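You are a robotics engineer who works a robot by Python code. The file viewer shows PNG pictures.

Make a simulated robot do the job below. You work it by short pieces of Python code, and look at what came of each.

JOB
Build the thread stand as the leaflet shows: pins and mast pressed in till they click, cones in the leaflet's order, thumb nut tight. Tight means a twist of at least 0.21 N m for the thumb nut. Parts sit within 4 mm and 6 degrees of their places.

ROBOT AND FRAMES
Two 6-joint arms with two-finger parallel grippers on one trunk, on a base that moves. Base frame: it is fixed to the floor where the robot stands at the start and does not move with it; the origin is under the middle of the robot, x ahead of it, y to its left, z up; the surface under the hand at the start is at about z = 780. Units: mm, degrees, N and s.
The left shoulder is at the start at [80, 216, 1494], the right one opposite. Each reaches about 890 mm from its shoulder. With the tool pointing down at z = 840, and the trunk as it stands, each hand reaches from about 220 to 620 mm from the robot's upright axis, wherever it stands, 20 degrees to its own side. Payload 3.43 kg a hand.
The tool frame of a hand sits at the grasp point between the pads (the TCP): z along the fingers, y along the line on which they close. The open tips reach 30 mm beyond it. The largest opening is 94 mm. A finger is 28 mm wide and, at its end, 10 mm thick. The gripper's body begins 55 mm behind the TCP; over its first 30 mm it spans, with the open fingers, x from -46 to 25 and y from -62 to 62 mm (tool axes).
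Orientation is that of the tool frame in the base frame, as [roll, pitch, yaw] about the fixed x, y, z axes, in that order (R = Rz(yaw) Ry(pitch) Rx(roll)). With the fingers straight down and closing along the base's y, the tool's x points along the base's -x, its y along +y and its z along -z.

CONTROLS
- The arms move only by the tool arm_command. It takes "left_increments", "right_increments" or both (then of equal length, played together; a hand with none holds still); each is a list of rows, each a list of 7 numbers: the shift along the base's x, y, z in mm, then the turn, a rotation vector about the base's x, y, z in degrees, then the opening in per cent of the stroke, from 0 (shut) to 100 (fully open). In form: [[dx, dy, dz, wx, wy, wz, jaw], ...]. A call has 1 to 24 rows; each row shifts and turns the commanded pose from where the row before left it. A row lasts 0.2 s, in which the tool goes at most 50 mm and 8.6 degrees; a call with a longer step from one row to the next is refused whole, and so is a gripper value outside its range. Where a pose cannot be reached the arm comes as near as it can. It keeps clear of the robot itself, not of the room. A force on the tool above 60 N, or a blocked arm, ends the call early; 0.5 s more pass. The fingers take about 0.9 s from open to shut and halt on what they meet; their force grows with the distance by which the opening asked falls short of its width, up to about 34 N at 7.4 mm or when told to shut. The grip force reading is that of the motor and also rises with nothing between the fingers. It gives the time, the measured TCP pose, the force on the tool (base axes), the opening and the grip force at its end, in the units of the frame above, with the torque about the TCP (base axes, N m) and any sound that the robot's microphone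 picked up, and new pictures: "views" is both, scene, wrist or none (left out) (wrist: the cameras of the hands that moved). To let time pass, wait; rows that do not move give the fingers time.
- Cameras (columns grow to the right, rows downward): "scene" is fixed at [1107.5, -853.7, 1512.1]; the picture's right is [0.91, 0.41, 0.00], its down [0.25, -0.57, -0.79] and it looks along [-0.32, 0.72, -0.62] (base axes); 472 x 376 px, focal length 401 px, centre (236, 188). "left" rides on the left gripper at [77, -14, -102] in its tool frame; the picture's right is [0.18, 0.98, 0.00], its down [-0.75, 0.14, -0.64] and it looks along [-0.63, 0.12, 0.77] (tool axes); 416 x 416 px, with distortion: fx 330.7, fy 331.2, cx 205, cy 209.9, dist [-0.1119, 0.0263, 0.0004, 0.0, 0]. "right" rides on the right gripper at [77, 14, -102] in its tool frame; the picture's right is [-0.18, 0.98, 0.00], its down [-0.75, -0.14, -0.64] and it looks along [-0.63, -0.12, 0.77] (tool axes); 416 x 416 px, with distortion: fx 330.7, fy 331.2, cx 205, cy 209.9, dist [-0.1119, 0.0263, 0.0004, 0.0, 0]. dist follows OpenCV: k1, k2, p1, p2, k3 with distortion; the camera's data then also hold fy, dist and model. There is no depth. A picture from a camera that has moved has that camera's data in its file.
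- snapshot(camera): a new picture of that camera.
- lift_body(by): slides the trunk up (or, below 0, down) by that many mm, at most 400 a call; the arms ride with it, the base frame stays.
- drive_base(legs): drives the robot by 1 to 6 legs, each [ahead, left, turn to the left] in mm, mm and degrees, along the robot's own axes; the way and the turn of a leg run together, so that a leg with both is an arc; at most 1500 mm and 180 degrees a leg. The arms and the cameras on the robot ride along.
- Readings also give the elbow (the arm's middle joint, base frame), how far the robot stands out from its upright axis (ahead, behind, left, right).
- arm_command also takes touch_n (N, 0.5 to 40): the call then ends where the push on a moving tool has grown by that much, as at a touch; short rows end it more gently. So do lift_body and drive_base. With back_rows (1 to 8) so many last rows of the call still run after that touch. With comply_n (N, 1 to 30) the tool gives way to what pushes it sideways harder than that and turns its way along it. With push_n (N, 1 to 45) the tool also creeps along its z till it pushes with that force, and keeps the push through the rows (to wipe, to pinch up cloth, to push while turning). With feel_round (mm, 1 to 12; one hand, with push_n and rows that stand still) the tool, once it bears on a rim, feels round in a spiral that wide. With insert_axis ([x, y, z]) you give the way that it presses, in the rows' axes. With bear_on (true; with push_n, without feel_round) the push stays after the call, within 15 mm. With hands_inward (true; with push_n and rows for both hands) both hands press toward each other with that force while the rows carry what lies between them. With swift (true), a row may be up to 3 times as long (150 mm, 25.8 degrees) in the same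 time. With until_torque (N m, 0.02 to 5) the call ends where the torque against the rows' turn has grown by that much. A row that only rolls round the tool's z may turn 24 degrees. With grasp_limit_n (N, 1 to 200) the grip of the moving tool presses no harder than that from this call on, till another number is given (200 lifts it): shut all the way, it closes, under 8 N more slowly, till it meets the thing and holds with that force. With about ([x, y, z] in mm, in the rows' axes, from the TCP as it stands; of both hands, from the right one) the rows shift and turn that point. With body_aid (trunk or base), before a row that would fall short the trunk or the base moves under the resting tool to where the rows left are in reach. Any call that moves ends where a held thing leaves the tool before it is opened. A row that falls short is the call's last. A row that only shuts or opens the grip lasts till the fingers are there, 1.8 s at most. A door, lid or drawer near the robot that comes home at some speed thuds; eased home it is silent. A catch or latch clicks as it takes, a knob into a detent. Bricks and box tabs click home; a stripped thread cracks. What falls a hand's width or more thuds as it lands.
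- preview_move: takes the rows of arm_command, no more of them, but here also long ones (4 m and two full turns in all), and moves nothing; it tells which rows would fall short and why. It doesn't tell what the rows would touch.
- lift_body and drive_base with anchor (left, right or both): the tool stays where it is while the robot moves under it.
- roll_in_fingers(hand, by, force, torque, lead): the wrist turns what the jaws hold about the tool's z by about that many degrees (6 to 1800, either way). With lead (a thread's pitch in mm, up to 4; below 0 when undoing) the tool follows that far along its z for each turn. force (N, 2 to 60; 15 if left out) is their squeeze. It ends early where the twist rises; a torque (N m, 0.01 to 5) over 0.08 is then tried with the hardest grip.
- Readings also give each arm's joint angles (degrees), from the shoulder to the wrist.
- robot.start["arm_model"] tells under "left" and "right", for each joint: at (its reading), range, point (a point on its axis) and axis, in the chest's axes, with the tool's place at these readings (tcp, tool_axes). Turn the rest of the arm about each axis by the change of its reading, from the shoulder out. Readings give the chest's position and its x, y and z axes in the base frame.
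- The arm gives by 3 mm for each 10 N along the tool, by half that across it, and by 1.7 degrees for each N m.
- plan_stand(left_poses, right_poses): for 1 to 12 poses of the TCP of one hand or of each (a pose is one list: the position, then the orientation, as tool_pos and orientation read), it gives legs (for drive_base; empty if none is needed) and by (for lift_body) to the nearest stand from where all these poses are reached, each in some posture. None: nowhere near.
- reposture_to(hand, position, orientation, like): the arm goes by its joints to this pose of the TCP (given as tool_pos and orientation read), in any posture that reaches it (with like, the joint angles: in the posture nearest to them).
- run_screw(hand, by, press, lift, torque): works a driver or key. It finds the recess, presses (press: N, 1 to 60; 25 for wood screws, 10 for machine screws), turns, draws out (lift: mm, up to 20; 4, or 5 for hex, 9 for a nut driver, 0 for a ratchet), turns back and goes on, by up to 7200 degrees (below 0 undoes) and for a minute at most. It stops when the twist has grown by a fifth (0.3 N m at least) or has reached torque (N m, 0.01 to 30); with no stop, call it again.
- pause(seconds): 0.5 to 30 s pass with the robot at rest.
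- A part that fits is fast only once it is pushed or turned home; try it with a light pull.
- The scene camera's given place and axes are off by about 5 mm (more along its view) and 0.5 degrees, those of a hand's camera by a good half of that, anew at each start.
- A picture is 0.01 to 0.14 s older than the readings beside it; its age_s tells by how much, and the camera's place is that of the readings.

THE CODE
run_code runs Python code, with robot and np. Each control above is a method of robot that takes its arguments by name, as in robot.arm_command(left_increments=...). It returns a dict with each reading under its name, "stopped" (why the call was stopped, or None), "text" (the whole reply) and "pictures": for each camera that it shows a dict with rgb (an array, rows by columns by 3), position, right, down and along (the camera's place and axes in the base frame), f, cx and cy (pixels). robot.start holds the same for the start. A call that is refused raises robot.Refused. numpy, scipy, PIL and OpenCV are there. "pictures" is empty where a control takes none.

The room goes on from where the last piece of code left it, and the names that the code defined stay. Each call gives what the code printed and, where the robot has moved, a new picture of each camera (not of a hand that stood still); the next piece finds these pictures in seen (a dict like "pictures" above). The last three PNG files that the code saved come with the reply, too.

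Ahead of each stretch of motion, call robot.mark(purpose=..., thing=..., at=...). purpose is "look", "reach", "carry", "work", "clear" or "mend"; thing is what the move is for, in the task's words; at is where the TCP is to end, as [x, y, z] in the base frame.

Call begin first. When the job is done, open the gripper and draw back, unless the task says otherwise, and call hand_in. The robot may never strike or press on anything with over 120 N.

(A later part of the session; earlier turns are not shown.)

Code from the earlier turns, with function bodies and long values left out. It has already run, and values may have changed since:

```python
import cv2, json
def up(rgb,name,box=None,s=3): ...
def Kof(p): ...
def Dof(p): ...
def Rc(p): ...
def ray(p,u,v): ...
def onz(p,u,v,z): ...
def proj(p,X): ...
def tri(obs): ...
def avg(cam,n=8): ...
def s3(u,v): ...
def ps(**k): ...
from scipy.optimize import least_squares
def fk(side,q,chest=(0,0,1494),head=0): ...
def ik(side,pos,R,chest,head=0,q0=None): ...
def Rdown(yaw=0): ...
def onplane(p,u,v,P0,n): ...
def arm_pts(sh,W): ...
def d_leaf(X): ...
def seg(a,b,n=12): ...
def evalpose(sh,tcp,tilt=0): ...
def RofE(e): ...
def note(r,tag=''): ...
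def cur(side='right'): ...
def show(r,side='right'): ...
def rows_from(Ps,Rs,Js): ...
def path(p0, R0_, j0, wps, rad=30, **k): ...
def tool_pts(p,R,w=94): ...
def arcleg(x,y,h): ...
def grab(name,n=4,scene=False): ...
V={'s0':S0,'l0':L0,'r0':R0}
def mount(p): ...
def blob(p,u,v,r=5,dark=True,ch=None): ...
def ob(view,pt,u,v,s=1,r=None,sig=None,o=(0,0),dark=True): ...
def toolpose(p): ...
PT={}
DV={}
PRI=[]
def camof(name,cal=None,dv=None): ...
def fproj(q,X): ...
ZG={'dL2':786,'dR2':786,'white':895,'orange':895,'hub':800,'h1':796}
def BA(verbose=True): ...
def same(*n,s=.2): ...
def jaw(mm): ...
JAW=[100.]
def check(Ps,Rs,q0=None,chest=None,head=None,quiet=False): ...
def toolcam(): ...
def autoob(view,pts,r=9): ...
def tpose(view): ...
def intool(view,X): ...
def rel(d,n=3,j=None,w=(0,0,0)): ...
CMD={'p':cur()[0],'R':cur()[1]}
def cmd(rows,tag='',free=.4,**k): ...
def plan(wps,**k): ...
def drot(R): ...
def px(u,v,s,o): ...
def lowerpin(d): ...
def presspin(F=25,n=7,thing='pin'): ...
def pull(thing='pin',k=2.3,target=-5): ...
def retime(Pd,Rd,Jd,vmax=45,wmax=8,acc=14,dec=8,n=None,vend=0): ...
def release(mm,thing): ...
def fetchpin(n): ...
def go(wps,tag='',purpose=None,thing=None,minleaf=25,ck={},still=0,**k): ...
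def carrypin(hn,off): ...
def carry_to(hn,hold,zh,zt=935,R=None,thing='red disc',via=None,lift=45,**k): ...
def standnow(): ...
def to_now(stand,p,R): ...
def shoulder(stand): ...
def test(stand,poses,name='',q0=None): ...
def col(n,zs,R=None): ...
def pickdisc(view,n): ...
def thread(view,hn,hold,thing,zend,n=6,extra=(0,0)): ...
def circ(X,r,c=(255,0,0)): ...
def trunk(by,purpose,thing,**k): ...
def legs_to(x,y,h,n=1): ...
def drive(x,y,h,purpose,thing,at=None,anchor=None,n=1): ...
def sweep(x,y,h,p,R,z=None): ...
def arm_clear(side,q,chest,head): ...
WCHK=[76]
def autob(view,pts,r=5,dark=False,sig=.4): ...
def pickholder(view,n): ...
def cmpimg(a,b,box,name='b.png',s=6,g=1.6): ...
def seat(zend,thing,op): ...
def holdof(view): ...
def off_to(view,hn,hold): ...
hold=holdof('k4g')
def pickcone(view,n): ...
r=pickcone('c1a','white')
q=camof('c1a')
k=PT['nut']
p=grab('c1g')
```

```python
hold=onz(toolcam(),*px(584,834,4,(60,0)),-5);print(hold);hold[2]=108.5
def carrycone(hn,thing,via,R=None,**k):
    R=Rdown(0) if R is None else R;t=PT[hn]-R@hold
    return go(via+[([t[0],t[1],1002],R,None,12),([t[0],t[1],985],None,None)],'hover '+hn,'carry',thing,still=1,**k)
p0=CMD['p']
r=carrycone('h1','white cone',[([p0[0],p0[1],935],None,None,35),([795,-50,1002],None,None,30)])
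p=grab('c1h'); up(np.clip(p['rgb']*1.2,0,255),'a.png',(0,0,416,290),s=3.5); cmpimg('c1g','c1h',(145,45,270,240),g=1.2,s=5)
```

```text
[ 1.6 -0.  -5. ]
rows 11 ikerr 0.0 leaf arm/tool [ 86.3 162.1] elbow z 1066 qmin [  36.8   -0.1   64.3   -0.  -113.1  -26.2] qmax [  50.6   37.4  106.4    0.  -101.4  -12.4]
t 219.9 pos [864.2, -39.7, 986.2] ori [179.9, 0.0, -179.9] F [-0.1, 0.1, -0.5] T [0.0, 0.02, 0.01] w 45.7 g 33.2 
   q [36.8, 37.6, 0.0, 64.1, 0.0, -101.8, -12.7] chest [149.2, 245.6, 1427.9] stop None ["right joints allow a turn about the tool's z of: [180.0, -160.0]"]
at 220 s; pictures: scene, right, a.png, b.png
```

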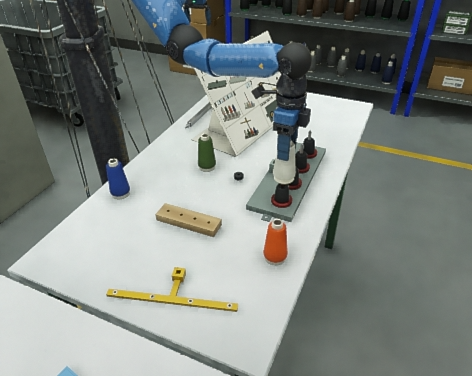

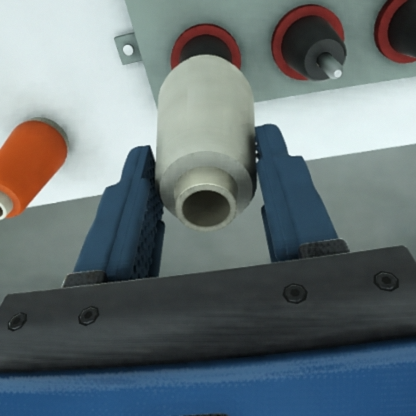

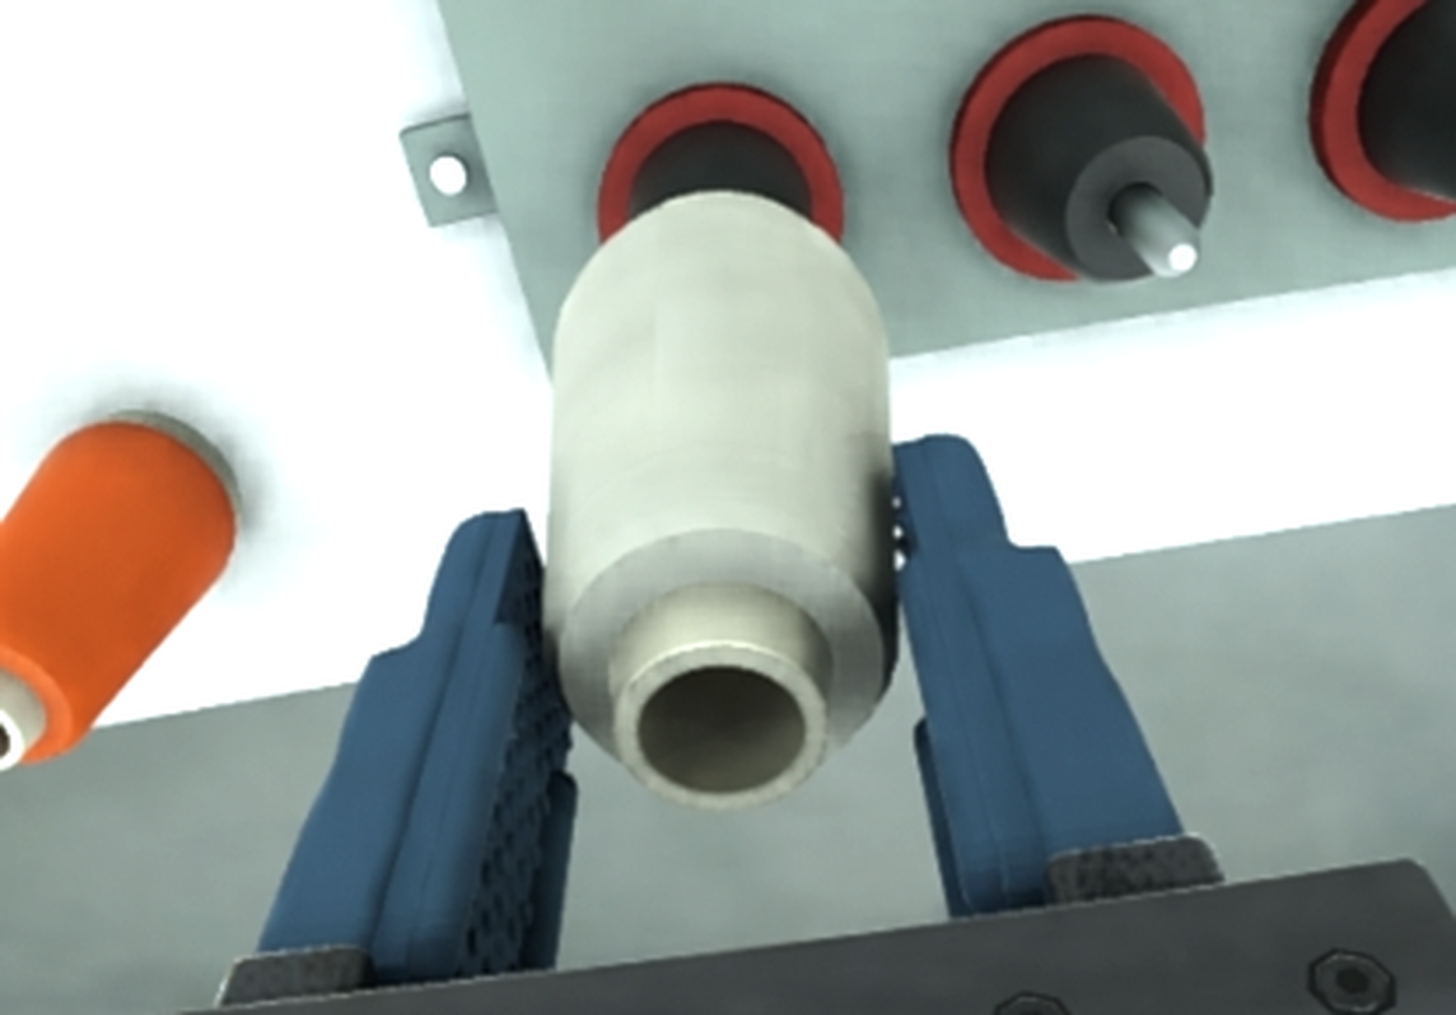

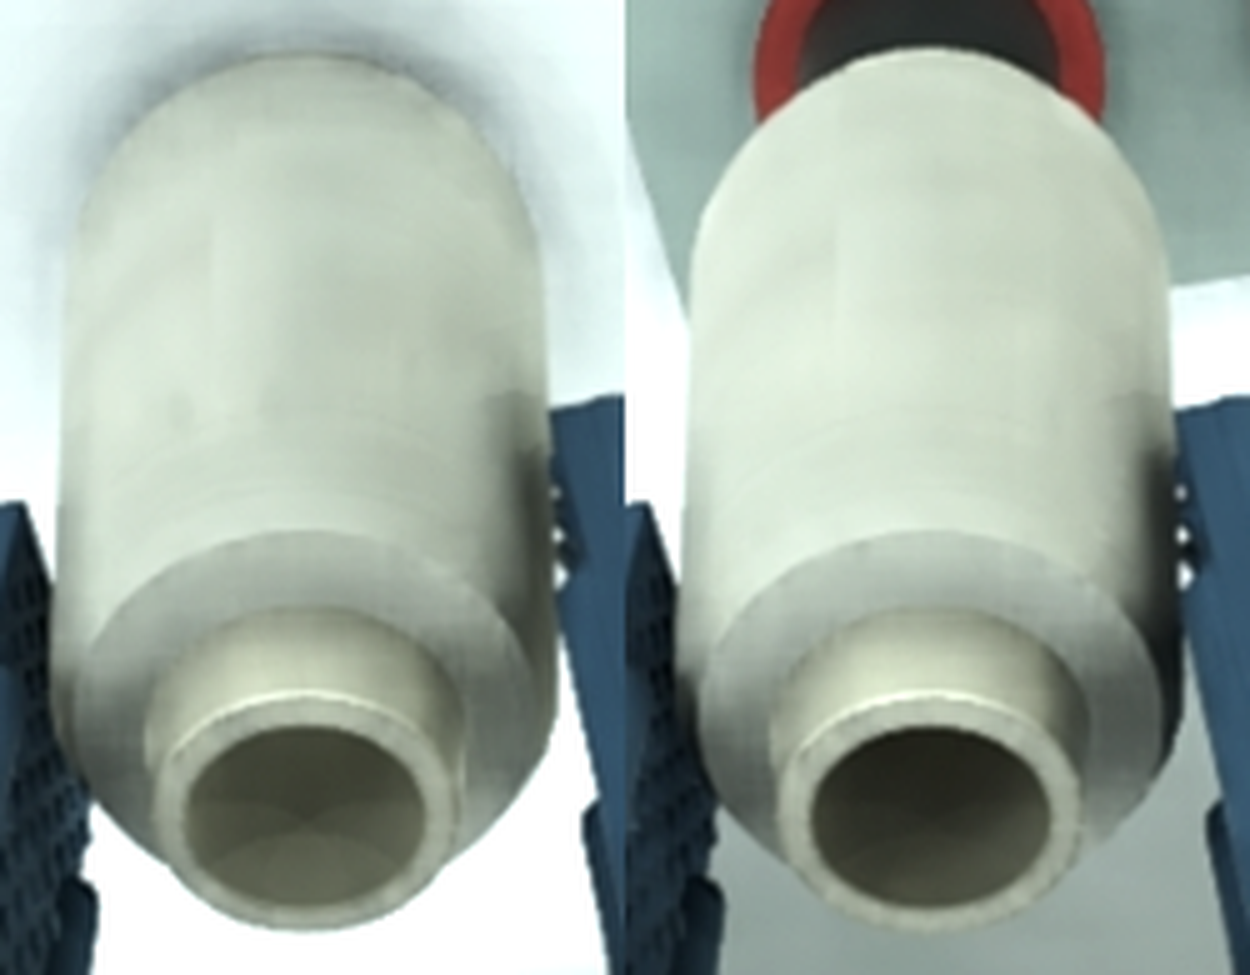

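```python
def seatcone(hn,thing,zfast=926):
    t,Rt=cur();d=PT[hn]-(t+Rt@hold);e=CMD['p']-t;d=d-.6*e;print('off',d,e)
    robot.mark(purpose='carry',thing=thing+' onto its holder',at=[float(PT[hn][0]),float(PT[hn][1]),912])
    r=cmd(rel([d[0],d[1],zfast-t[2]],5),'down',free=0)
    r=cmd([[0,0,-3,0,0,0,JAW[0]]]*7,'seat',touch_n=4,free=0);return r
r=seatcone('h1','white cone')
p=grab('c1s',scene=True); up(V['s_c1s']['rgb'],'a.png',(240,120,340,280),s=7)
```

```text
off [  0.5   0.2 -82.1] [ 0.5  0.4 -0.7]
t 221.3 pos [864.9, -40.9, 923.6] ori [179.9, 0.0, -179.9] F [-0.9, 0.2, -0.4] T [0.0, 0.01, -0.01] w 45.7 g 34.1 
   q [36.9, 37.8, 0.0, 52.8, 0.0, -90.6, -12.8] chest [149.4, 245.7, 1427.9] stop None ["right joints allow a turn about the tool's z of: [180.0, -160.0]"]
t 223.0 pos [866.2, -40.9, 912.6] ori [179.8, -0.1, -179.9] F [-1.1, 0.1, -0.2] T [-0.03, 0.0, 0.03] w 45.7 g 33.3 
   q [36.8, 38.3, 0.0, 50.0, 0.0, -88.4, -12.7] chest [149.1, 245.9, 1427.9] stop stopped in row 6 (right hand): the force on the tool changed by as much as was asked; the commanded pose now lies on the row's line, as far along as the tool got ["right joints allow a turn about the tool's z of: [180.0, -160.0]", "stopped in row 6 (right hand): the force on the tool changed by as much as was asked; the commanded pose now lies on the row's line, as far along as the tool got"]
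at 223 s; pictures: scene, right, a.png
```

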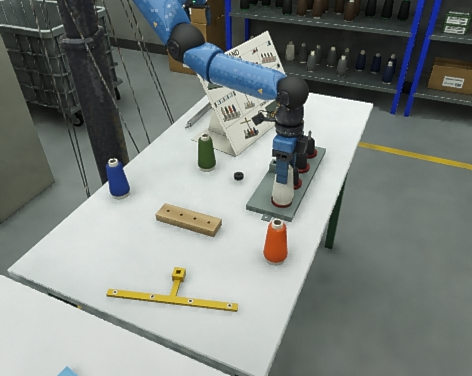

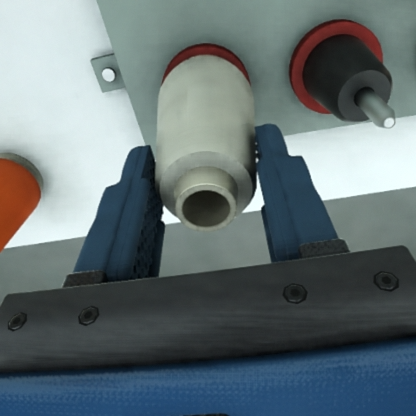

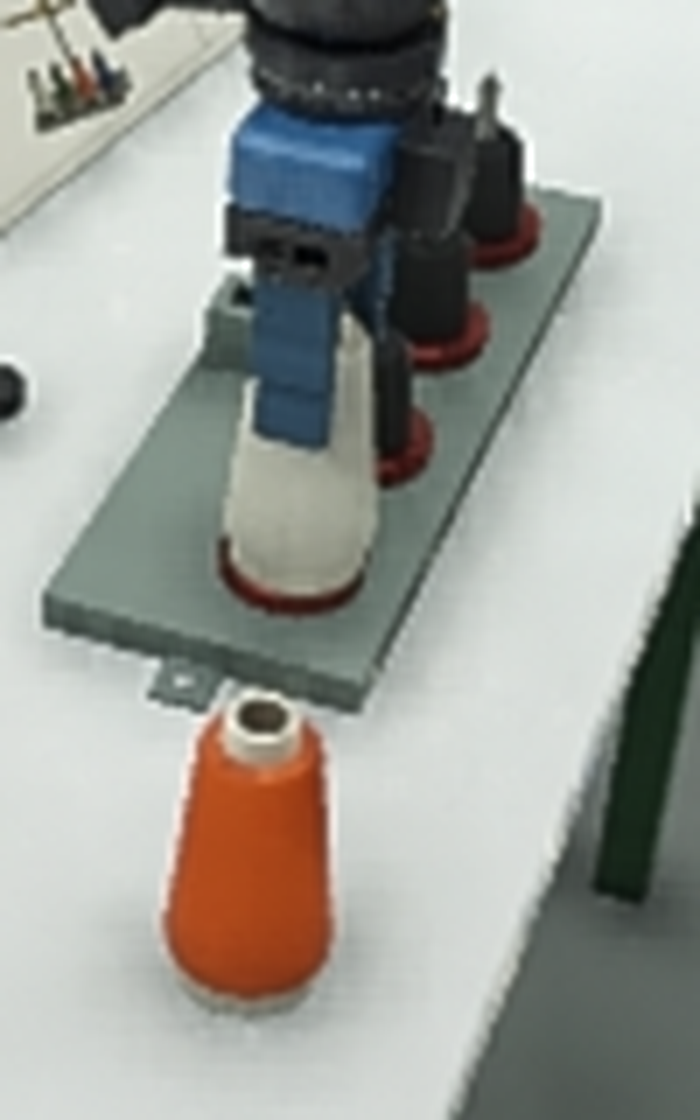

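```python
ob('c1s','lug',108.5,75.3,sig=.6)
def edgepts(view,mask,z,c,r0,r1,angs):
    q=camof(view);out=[]
    for a in angs:
        rr=np.arange(r0,r1,.1);X=np.c_[c[0]+rr*np.cos(np.radians(a)),c[1]+rr*np.sin(np.radians(a)),np.full(len(rr),z)];uv=fproj(q,X).astype(np.float32)
        m=cv2.remap(mask.astype(np.float32),uv[:,:1],uv[:,1:],cv2.INTER_LINEAR)[:,0];i=np.where(m>.5)[0]
        if len(i) and i[-1]<len(rr)-1: out.append(X[i[-1],:2])
    return np.array(out)
def fitc(P,r=None):
    f=lambda x:np.linalg.norm(P-x[:2],axis=1)-(x[2] if r is None else r)
    s=least_squares(f,np.r_[P.mean(0)+[10,0],28],loss='soft_l1',f_scale=.3);return s.x
def redness(view):
    g=V[view]['rgb'].astype(float);return np.clip((g[...,0]-g[...,1]+8)/40,0,1)
for v in ('c1s',):
    t,Rt=tpose(v);print('cone axis',t+Rt@hold,'disc',fitc(edgepts(v,redness(v),795.5,PT['h1'],15,36,range(135,226,5)),28.6),'disc2',fitc(edgepts(v,redness(v),795.5,PT['h2'],15,36,range(170,270,5)),28.6),PT['h1'],PT['h2'])
release(62,'white cone')
p0=CMD['p'];g=PT['green'];print(g)
r=go([([p0[0],p0[1],962],None,None,15),([760,-5,958],Rdown(-15),None,40),([g[0],g[1],942],Rdown(-25),None)],'over green','reach','green cone',still=1)
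p=grab('c2a',scene=True); up(p['rgb'],'a.png',(0,0,416,290),s=3.5)
```

```text
cone axis [864.5 -40.6 804.1] disc [862.7 -40.3  28. ] disc2 [862.6  43.7  28. ] [863.4 -39.1 795.2] [862.6  45.7 795.2]
t 224.1 pos [864.7, -40.2, 913.3] ori [179.8, -0.1, -179.9] F [0.3, -0.6, 0.7] T [-0.01, -0.01, 0.01] w 61.8 g 0.0 
   q [36.9, 38.1, 0.0, 50.3, 0.0, -88.5, -12.7] chest [149.2, 245.8, 1427.9] stop None ["right joints allow a turn about the tool's z of: [180.0, -160.0]"]
[587.1  42.3 891. ]
rows 12 ikerr 0.0 leaf arm/tool [63.6 39.4] elbow z 1064 qmin [  32.7  -10.5   50.7   -0.  -112.5  -12.5] qmax [ 36.9  37.7 122.    0.  -88.4  16.7]
t 226.8 pos [589.3, 43.6, 942.5] ori [-179.8, -0.1, 155.2] F [-0.7, -0.3, 0.3] T [0.0, 0.02, 0.0] w 61.8 g 0.0 
   q [32.3, -9.9, 0.0, 121.8, -0.2, -112.1, 16.6] chest [149.0, 245.9, 1427.9] stop None ["right joints allow a turn about the tool's z of: [150.0, -180.0]"]
at 227 s; pictures: scene, right, a.png
```

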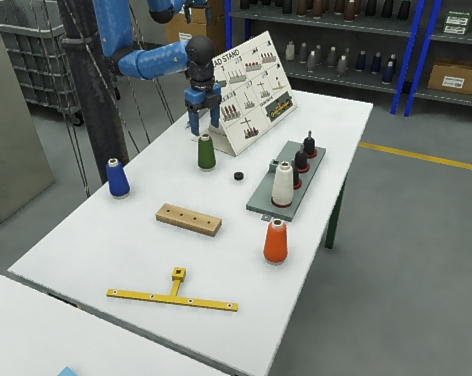

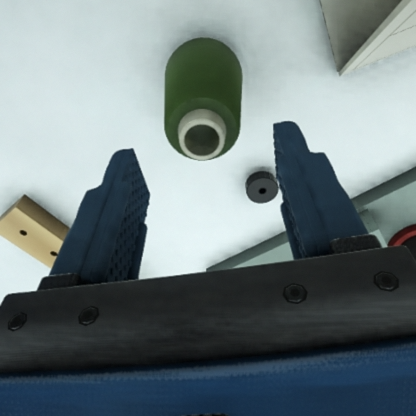

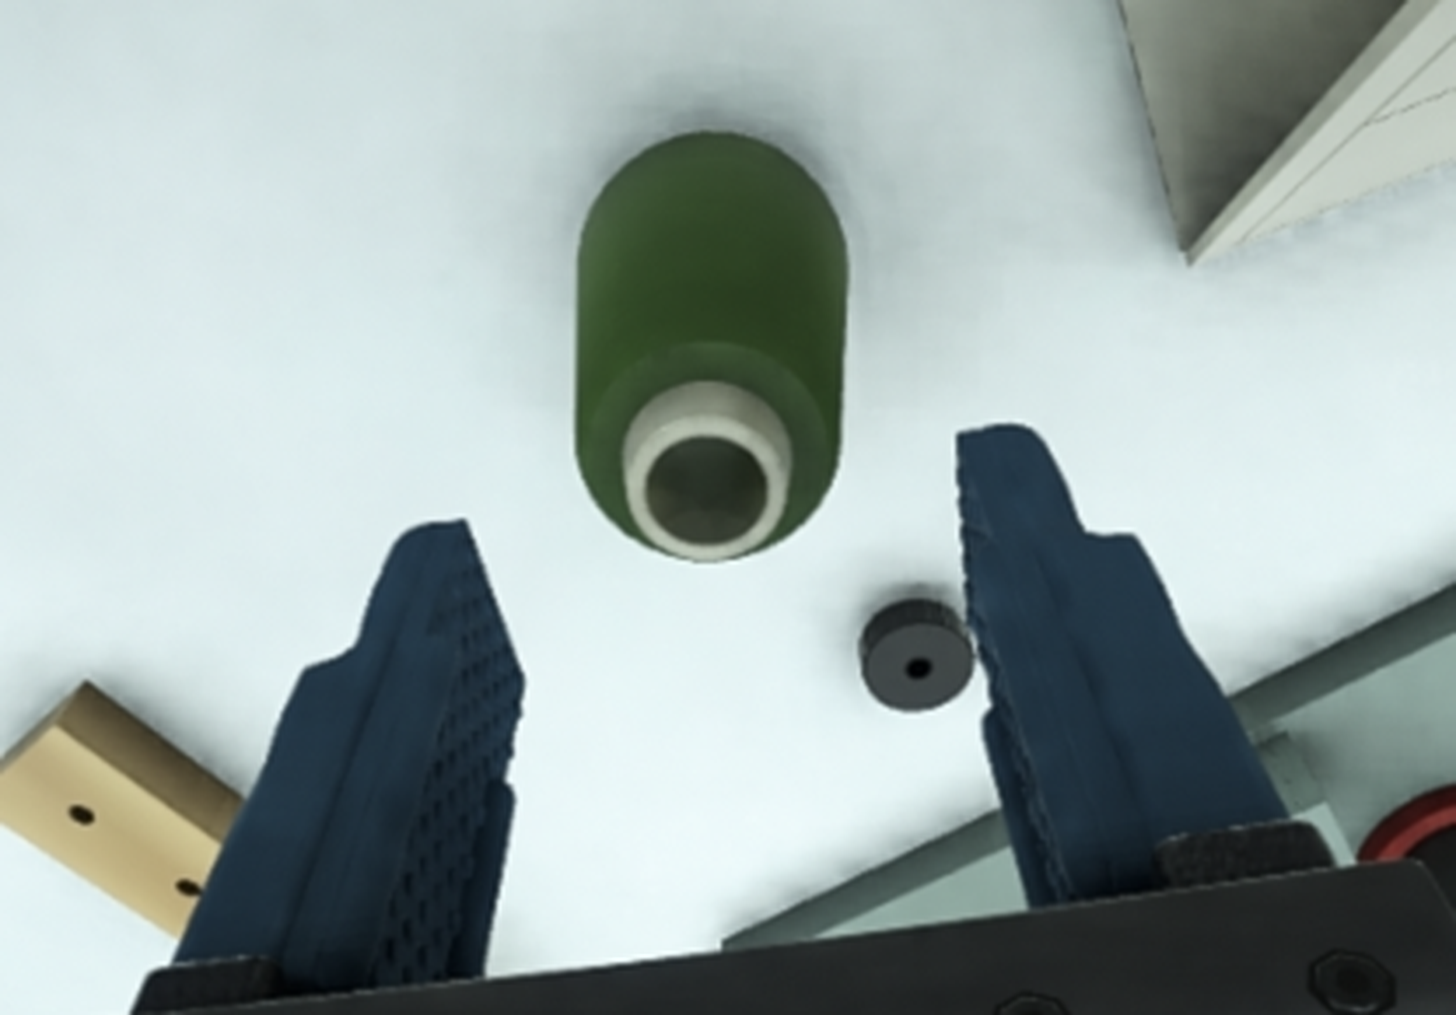

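```python
ob('c2a','green',706,489,3.5,sig=.3);ob('c2a','nut',918,667,3.5,sig=.4);ob('c2a','leafBL',1191,265,3.5)
WCHK[0]=62
o=check([np.r_[PT['green'][:2],z] for z in (915,885)],[CMD['R']]*2);assert o[:,1:3].min()>25
r=pickcone('c2a','green');p=grab('c2g')
assert 43<r['right_gripper_width']<48
def conehold(view):
    z=V[view]['st']['right_tool_pos'][2]-891; g=V[view]['rgb'].astype(float).min(2)
    tc=toolcam();P=[]
    for a in np.arange(0,360,10):
        rr=np.arange(5,13,.05);X=np.c_[rr*np.cos(np.radians(a)),rr*np.sin(np.radians(a)),np.full(len(rr),z)];uv=fproj(tc,X).astype(np.float32)
        m=cv2.remap(cv2.GaussianBlur(g.astype(np.float32),(0,0),.7),uv[:,:1],uv[:,1:],cv2.INTER_LINEAR)[:,0];P.append(X[np.argmax(np.gradient(m)),:2])
    P=np.array(P);s=least_squares(lambda x:np.linalg.norm(P-x[:2],axis=1)-x[2],[0,0,9],loss='soft_l1',f_scale=.2);print('top ring',s.x,z);return np.array([s.x[0],s.x[1],z+113.5])
print(conehold('c1g'));hold=conehold('c2g')
p0=CMD['p']
r=carrycone('h2','green cone',[([p0[0],p0[1],935],None,None,35),([700,35,965],Rdown(-15),None,40),([800,45,1002],None,None,30)])
p=grab('c2h'); up(np.clip(p['rgb']*1.2,0,255),'a.png',(0,0,416,290),s=3.5); cmpimg('c2g','c2h',(145,45,270,240),g=1.2,s=5)
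```

```text
rows 1 ikerr 0.0 leaf arm/tool [63.3 38.8] elbow z 1066 qmin [  32.6  -12.   113.    -0.1 -106.5   16.7] qmax [  32.6  -11.4  117.9   -0.1 -101.    16.7]
[586.9  42.  890.6] [-0.1  0.3  0.1  0.  -0.   0. ] [ -2.3  -2.  -52. ] cmd-meas [-1.3 -0.8 -0.3]
t 228.3 pos [586.4, 39.9, 887.8] ori [179.9, 0.2, 154.7] F [-0.8, 0.1, -0.1] T [0.02, -0.02, -0.01] w 59.5 g 0.2 
   q [33.1, -12.2, 0.0, 113.9, 0.0, -101.6, 16.4] chest [149.1, 245.9, 1427.9] stop None ["right joints allow a turn about the tool's z of: [150.0, -180.0]"]
t 229.8 pos [586.7, 39.7, 887.6] ori [180.0, 0.2, 154.7] F [0.0, 1.6, 0.4] T [0.02, 0.04, -0.02] w 45.6 g 33.6 
   q [33.1, -12.1, 0.0, 113.8, 0.0, -101.6, 16.4] chest [149.0, 246.0, 1427.9] stop None ["right joints allow a turn about the tool's z of: [150.0, -180.0]"]
top ring [ 0.6 -0.5 10.1] -5.0
[  0.6  -0.5 108.5]
top ring [-2.8 -0.9 10.2] -3.3999999999999773
rows 13 ikerr 0.0 leaf arm/tool [56.3 39.5] elbow z 1064 qmin [  28.2  -12.1   70.2   -0.1 -114.5   -3.8] qmax [  32.9   34.   118.1   -0.  -101.3   16.5]
t 232.8 pos [861.5, 46.7, 987.0] ori [-179.8, -0.1, 179.6] F [1.3, -0.5, -0.3] T [0.0, -0.01, 0.01] w 45.6 g 33.9 
   q [28.0, 34.5, 0.0, 69.8, -0.2, -104.4, -3.4] chest [149.1, 245.8, 1427.9] stop None ["right joints allow a turn about the tool's z of: [170.0, -160.0]"]
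at 233 s; pictures: scene, right, a.png, b.png
```

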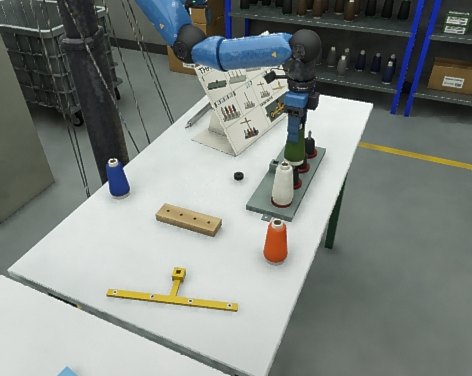

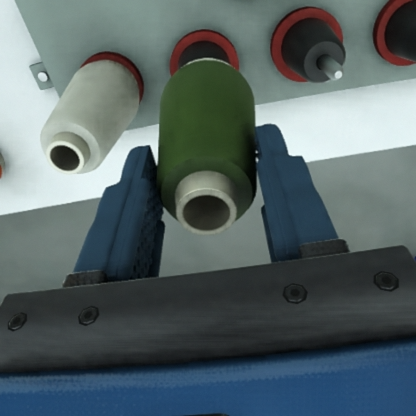

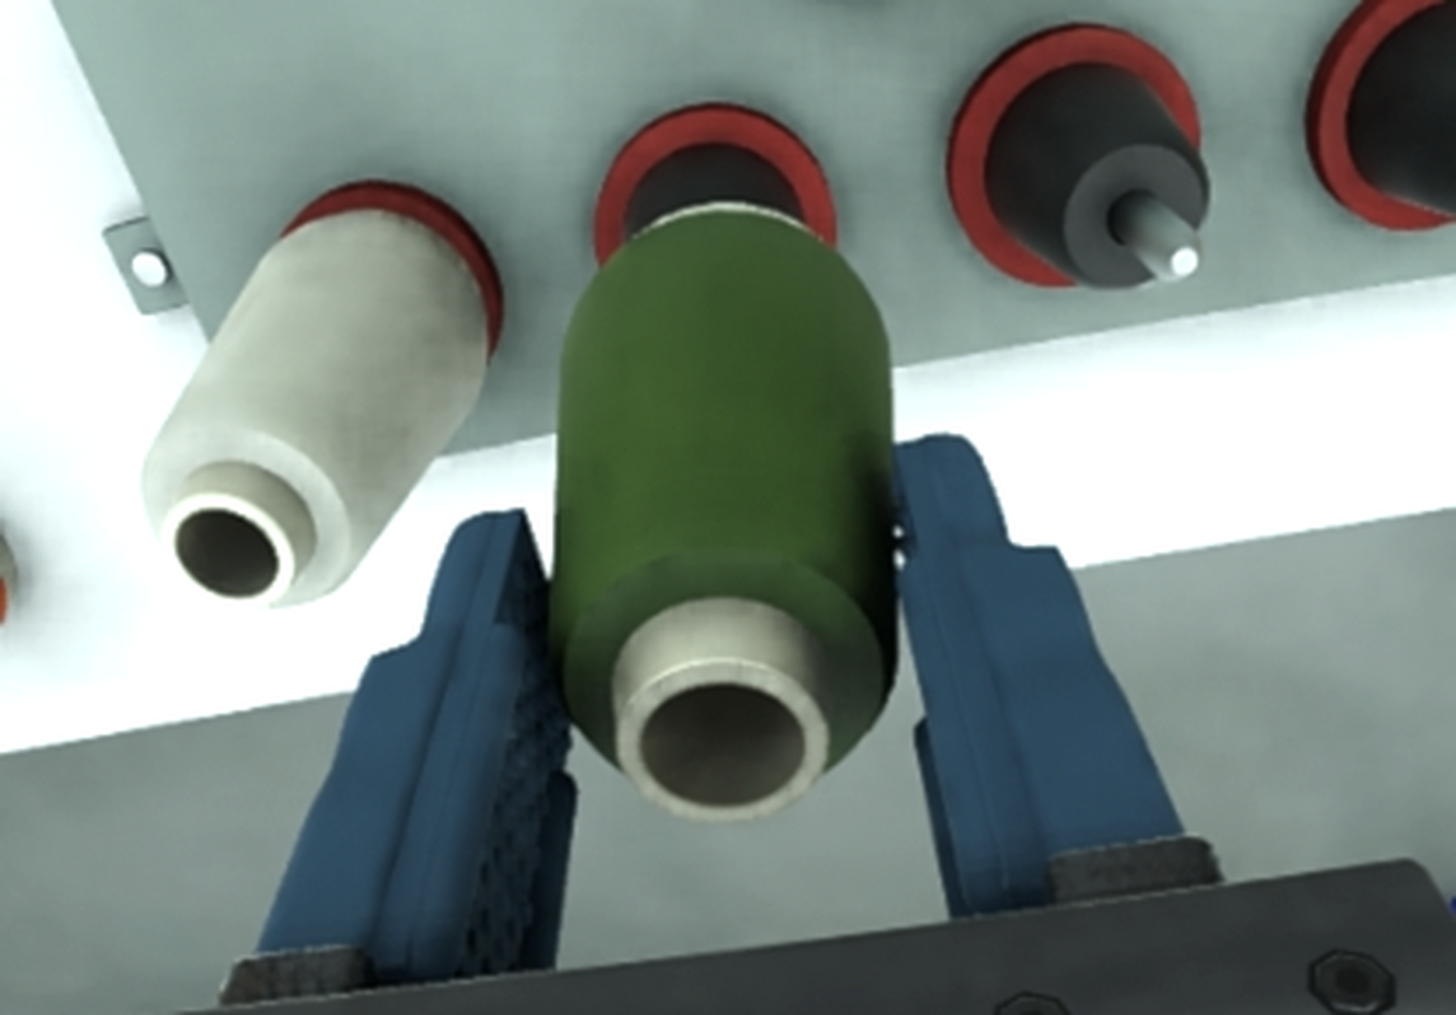

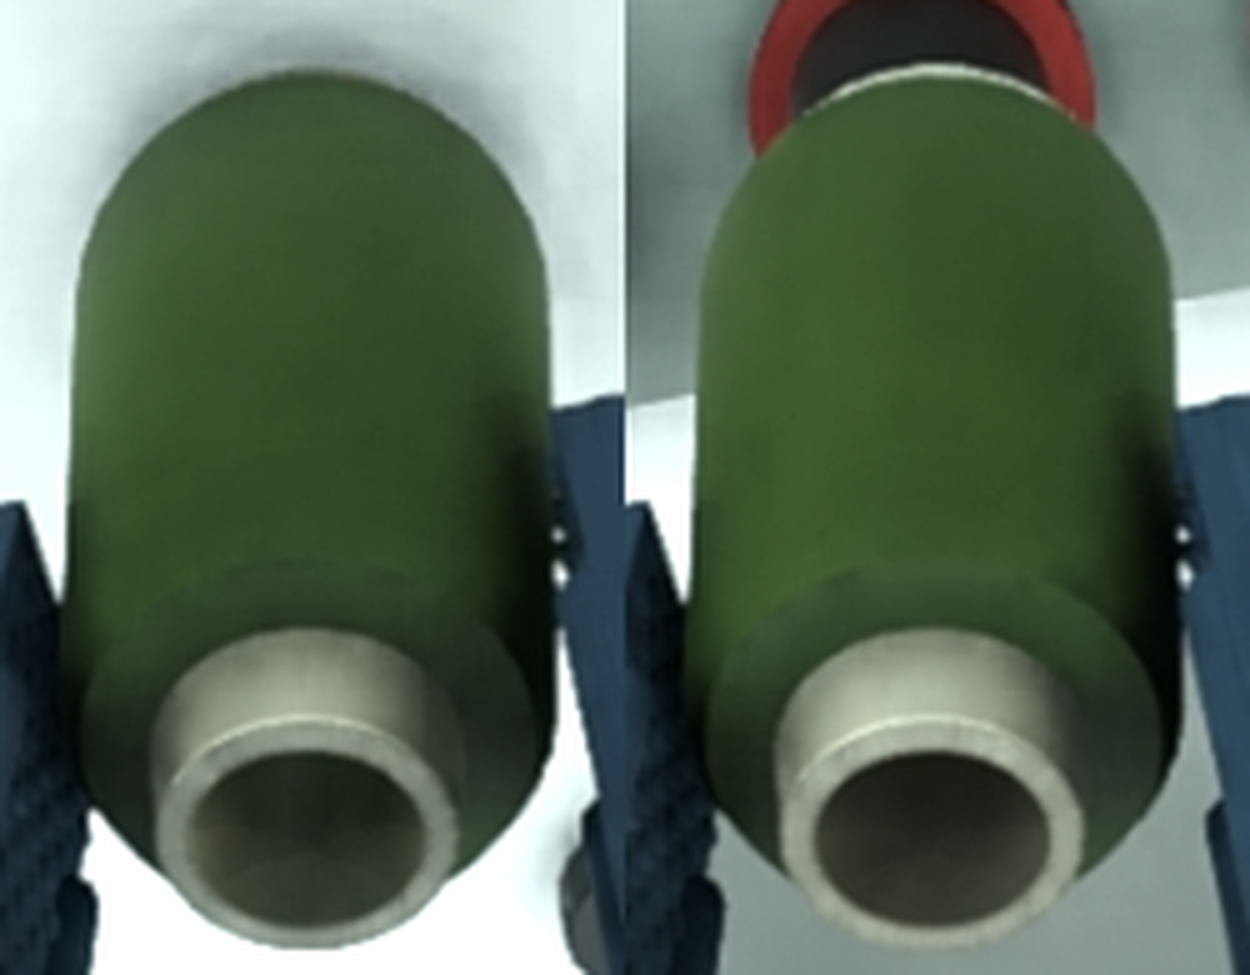

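```python
PT['h2'][1]-=.7
r=seatcone('h2','green cone',zfast=924)
print('axis',cur()[0]+cur()[1]@hold)
if r['stopped'] and cur()[0][2]<917:
    p=grab('c2s')
    release(62,'green cone')
    p0=CMD['p'];g=PT['blue'];print(g)
    r=go([([p0[0],p0[1],964],None,None,15),([760,-5,958],Rdown(-8),None,40),([g[0],g[1],942],Rdown(-35),None)],'over blue','reach','blue cone',still=1)
    p=grab('c3a',scene=True); up(p['rgb'],'a.png',(0,0,416,290),s=3.5); up(V['s_c3a']['rgb'],'b.png',(240,120,340,280),s=7)
```

```text
off [ -1.2  -0.5 -81.5] [-1.3 -0.2 -1.2]
t 234.2 pos [857.8, 45.8, 922.7] ori [-179.8, 0.0, 179.6] F [0.4, 0.5, 0.0] T [-0.02, -0.04, -0.02] w 45.6 g 33.4 
   q [28.2, 33.3, 0.0, 60.5, -0.2, -93.7, -3.5] chest [149.3, 245.8, 1427.9] stop None ["right joints allow a turn about the tool's z of: [170.0, -160.0]"]
t 235.7 pos [858.8, 46.5, 914.2] ori [-179.8, -0.1, 179.6] F [-0.1, 0.2, -0.2] T [0.02, -0.01, 0.0] w 45.6 g 33.8 
   q [28.2, 33.4, 0.0, 59.0, -0.2, -92.3, -3.6] chest [148.3, 247.0, 1427.6] stop stopped in row 5 (right hand): the force on the tool changed by as much as was asked; the commanded pose now lies on the row's line, as far along as the tool got ["right joints allow a turn about the tool's z of: [170.0, -160.0]", "stopped in row 5 (right hand): the force on the tool changed by as much as was asked; the commanded pose now lies on the row's line, as far along as the tool got"]
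axis [861.4  45.2 804.1]
t 236.5 pos [857.6, 46.9, 913.3] ori [-179.8, 0.0, 179.6] F [-0.1, -0.2, 0.5] T [-0.03, -0.01, -0.03] w 61.6 g 0.1 
   q [28.1, 33.3, 0.0, 58.9, -0.2, -92.2, -3.5] chest [148.9, 248.2, 1426.8] stop None ["right joints allow a turn about the tool's z of: [170.0, -160.0]"]
[ 419.6 -176.1  890.6]
rows 17 ikerr 0.0 leaf arm/tool [ 65.2 158.9] elbow z 1063 qmin [  28.3  -10.    58.7   -0.1 -113.3  -32.3] qmax [ 91.7  33.3 121.9  -0.  -92.   -3.2]
t 240.9 pos [421.8, -176.5, 944.9] ori [179.9, -0.1, 145.1] F [-1.2, -0.5, -0.1] T [-0.01, -0.02, -0.04] w 61.6 g 0.0 
   q [91.1, -9.7, 0.0, 121.7, -0.1, -112.2, -32.0] chest [148.7, 248.0, 1426.8] stop None ["right joints allow a turn about the tool's z of: [200.0, -140.0]"]
at 241 s; pictures: scene, right, a.png, b.png
```

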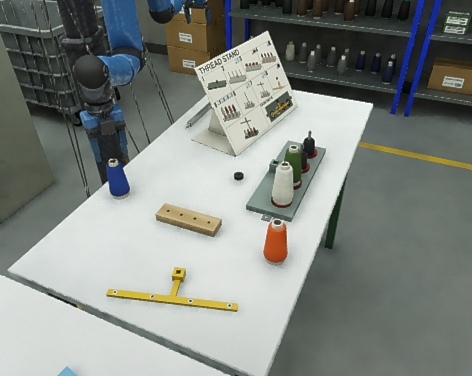

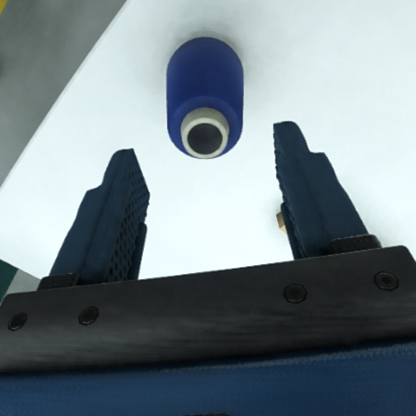

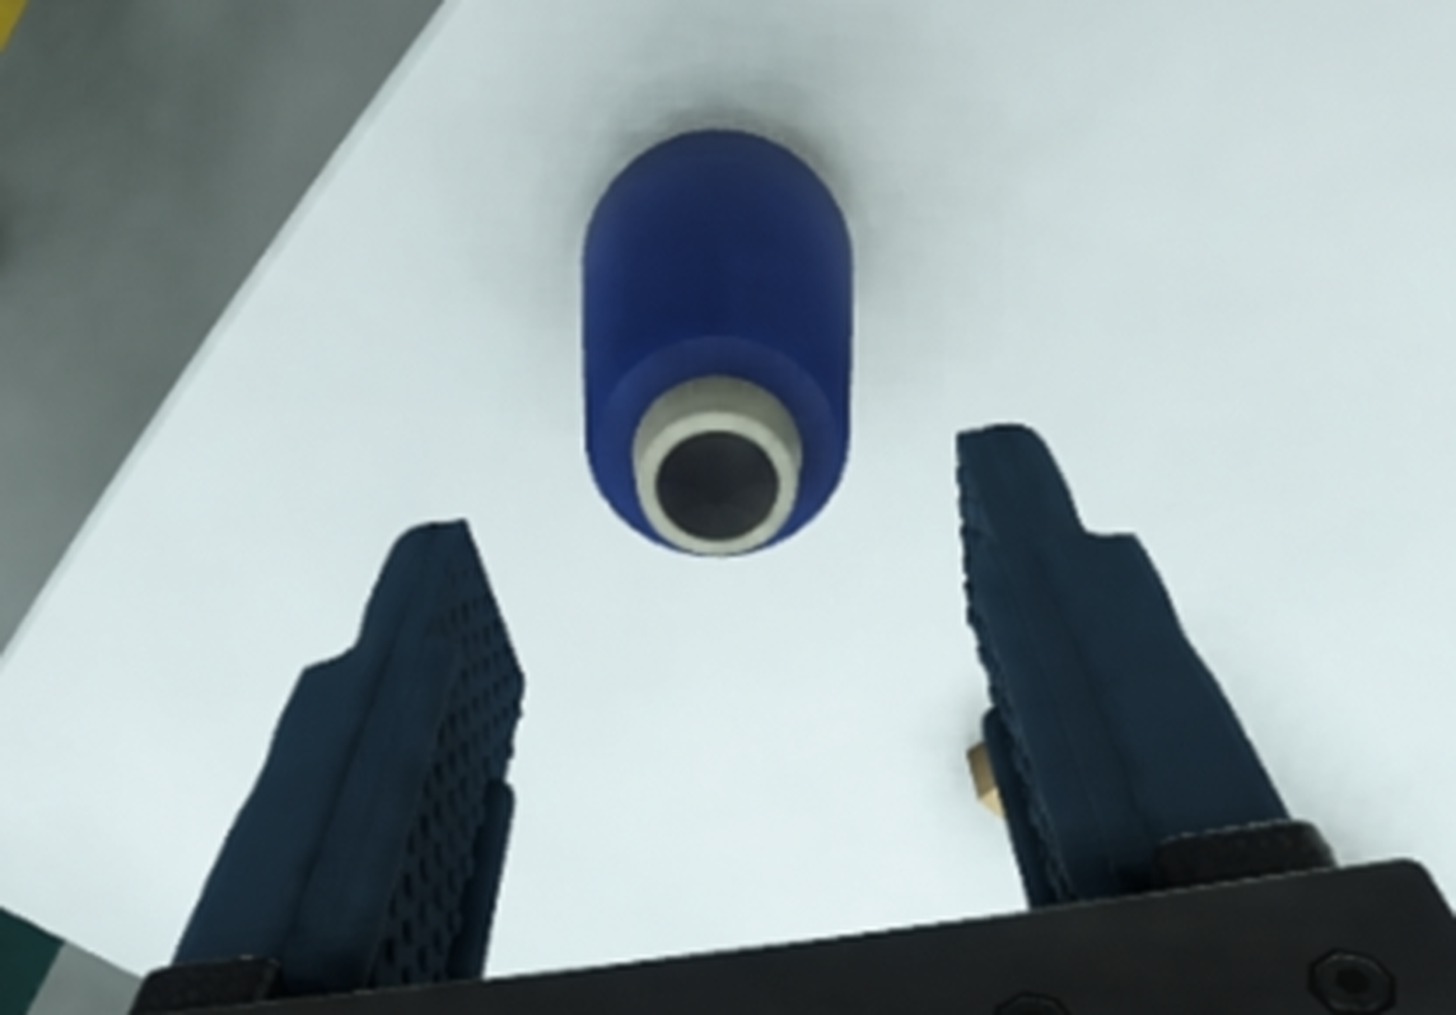

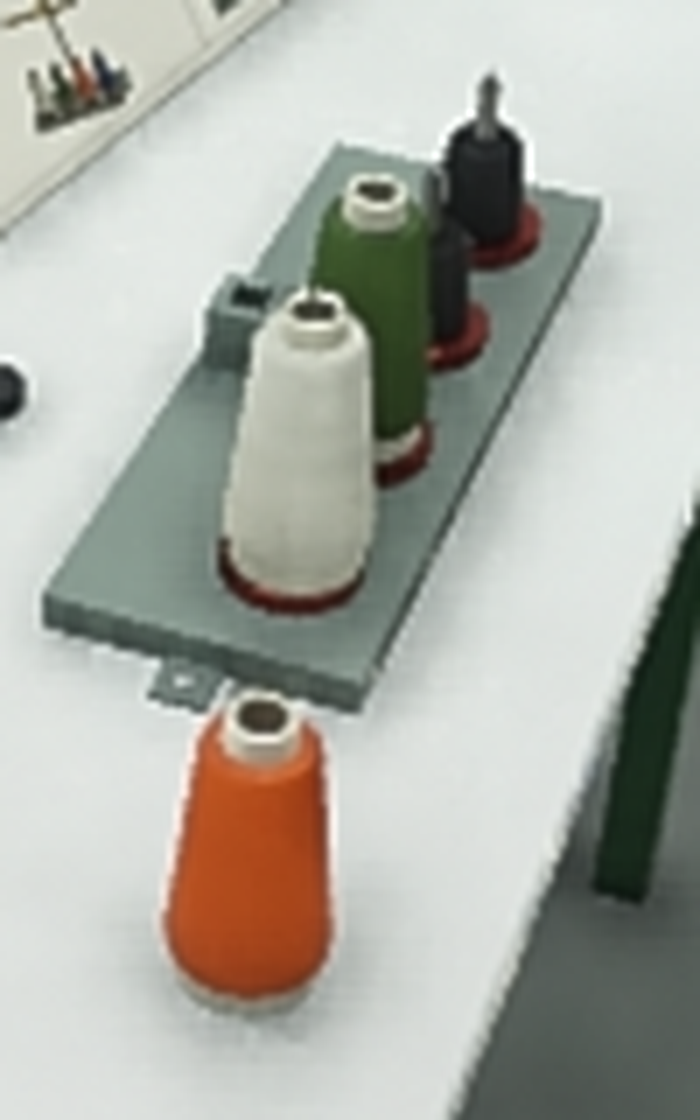

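```python
ob('c3a','blue',717,485,3.5,sig=.3)
r=pickcone('c3a','blue');p=grab('c3g');hold=conehold('c3g')
p0=CMD['p'];t=PT['h4']-Rdown(0)@hold
for via in ([([700,10,965],Rdown(-10),None,50),([800,110,1002],Rdown(0),None,40)],[([700,-10,965],Rdown(-10),None,50),([800,85,1002],Rdown(0),None,30),([840,150,1002],Rdown(0),None,30)]):
    rows,o=plan([([p0[0],p0[1],935],None,None,35)]+via+[([t[0],t[1],1002],None,None,12),([t[0],t[1],985],None,None)]);print(o[:,1].round());print(robot.preview_move(right_increments=rows)['text'])
```

```text
[ 419.8 -176.8  891.3] [-0.5  0.2 -0.2  0.   0.  -0. ] [ -1.5  -0.5 -53.4] cmd-meas [-1.3  0.2 -1.7]
t 242.3 pos [418.8, -177.1, 888.1] ori [-179.9, 0.1, 145.0] F [0.9, -0.9, -0.7] T [-0.01, 0.01, 0.02] w 59.9 g 0.1 
   q [91.4, -11.5, 0.0, 113.2, -0.1, -101.6, -32.3] chest [148.8, 248.0, 1426.8] stop None ["right joints allow a turn about the tool's z of: [200.0, -140.0]"]
t 243.4 pos [420.1, -177.7, 889.2] ori [-179.9, 0.0, 145.1] F [0.3, 0.0, 0.6] T [-0.01, -0.05, -0.02] w 45.5 g 26.4 
   q [91.6, -11.5, 0.0, 113.3, 0.0, -101.7, -32.5] chest [148.8, 248.2, 1426.8] stop None ["right joints allow a turn about the tool's z of: [200.0, -140.0]"]
top ring [-2.  -1.4 10.3] -1.7999999999999545
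rows 19 ikerr 0.0 leaf arm/tool [ 39.7 128.3] elbow z 1063 qmin [  10.9  -11.3   65.9   -0.  -114.7  -32.4] qmax [  91.7   36.6  122.1    0.  -101.6   13.5]
[153. 153. 153. 153. 146. 135. 121. 105.  90.  77.  64.  53.  46.  40.
  42.  50.  62.  72.  73.  73.]
every row is in reach
rows 19 ikerr 0.0 leaf arm/tool [ 46.3 143.3] elbow z 1063 qmin [  10.9  -11.3   65.9   -0.  -114.6  -32.4] qmax [  91.7   36.6  121.5    0.  -101.6   13.5]
[153. 153. 153. 153. 146. 134. 121. 106.  92.  79.  68.  59.  49.  46.
  51.  59.  66.  73.  73.  73.]
every row is in reach
at 243 s; pictures: scene, right
```

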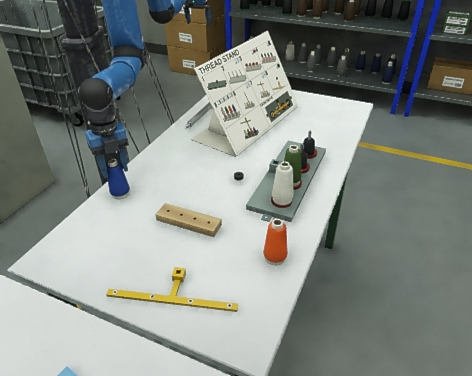

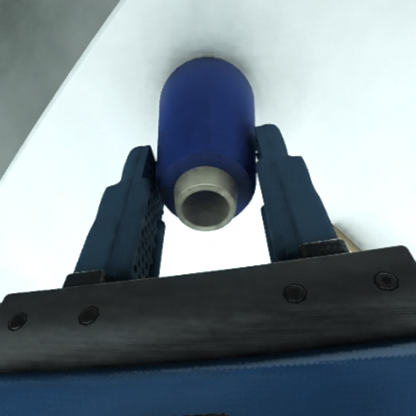

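```python
hold[:2]=[-1.3,-1.0]
r=carrycone('h4','blue cone',[([p0[0],p0[1],935],None,None,35),([700,0,965],Rdown(-10),None,50),([800,100,1003],Rdown(0),None,40)],minleaf=35)
p=grab('c3h'); up(np.clip(p['rgb']*1.2,0,255),'a.png',(0,0,416,290),s=3.5); cmpimg('c3g','c3h',(145,45,270,240),g=1.2,s=5)
```

```text
rows 19 ikerr 0.0 leaf arm/tool [ 41.9 135.6] elbow z 1063 qmin [  11.   -11.3   65.7   -0.  -114.7  -32.4] qmax [  91.7   36.7  121.9    0.  -101.6   13.4]
t 247.6 pos [859.1, 215.7, 986.6] ori [-179.9, 0.3, -180.0] F [0.1, 0.4, -1.5] T [0.0, 0.0, -0.01] w 45.5 g 26.5 
   q [10.7, 36.5, 0.0, 66.2, -0.2, -102.4, 13.6] chest [148.9, 247.9, 1426.8] stop None ["right joints allow a turn about the tool's z of: [150.0, -180.0]"]
at 248 s; pictures: scene, right, a.png, b.png
```

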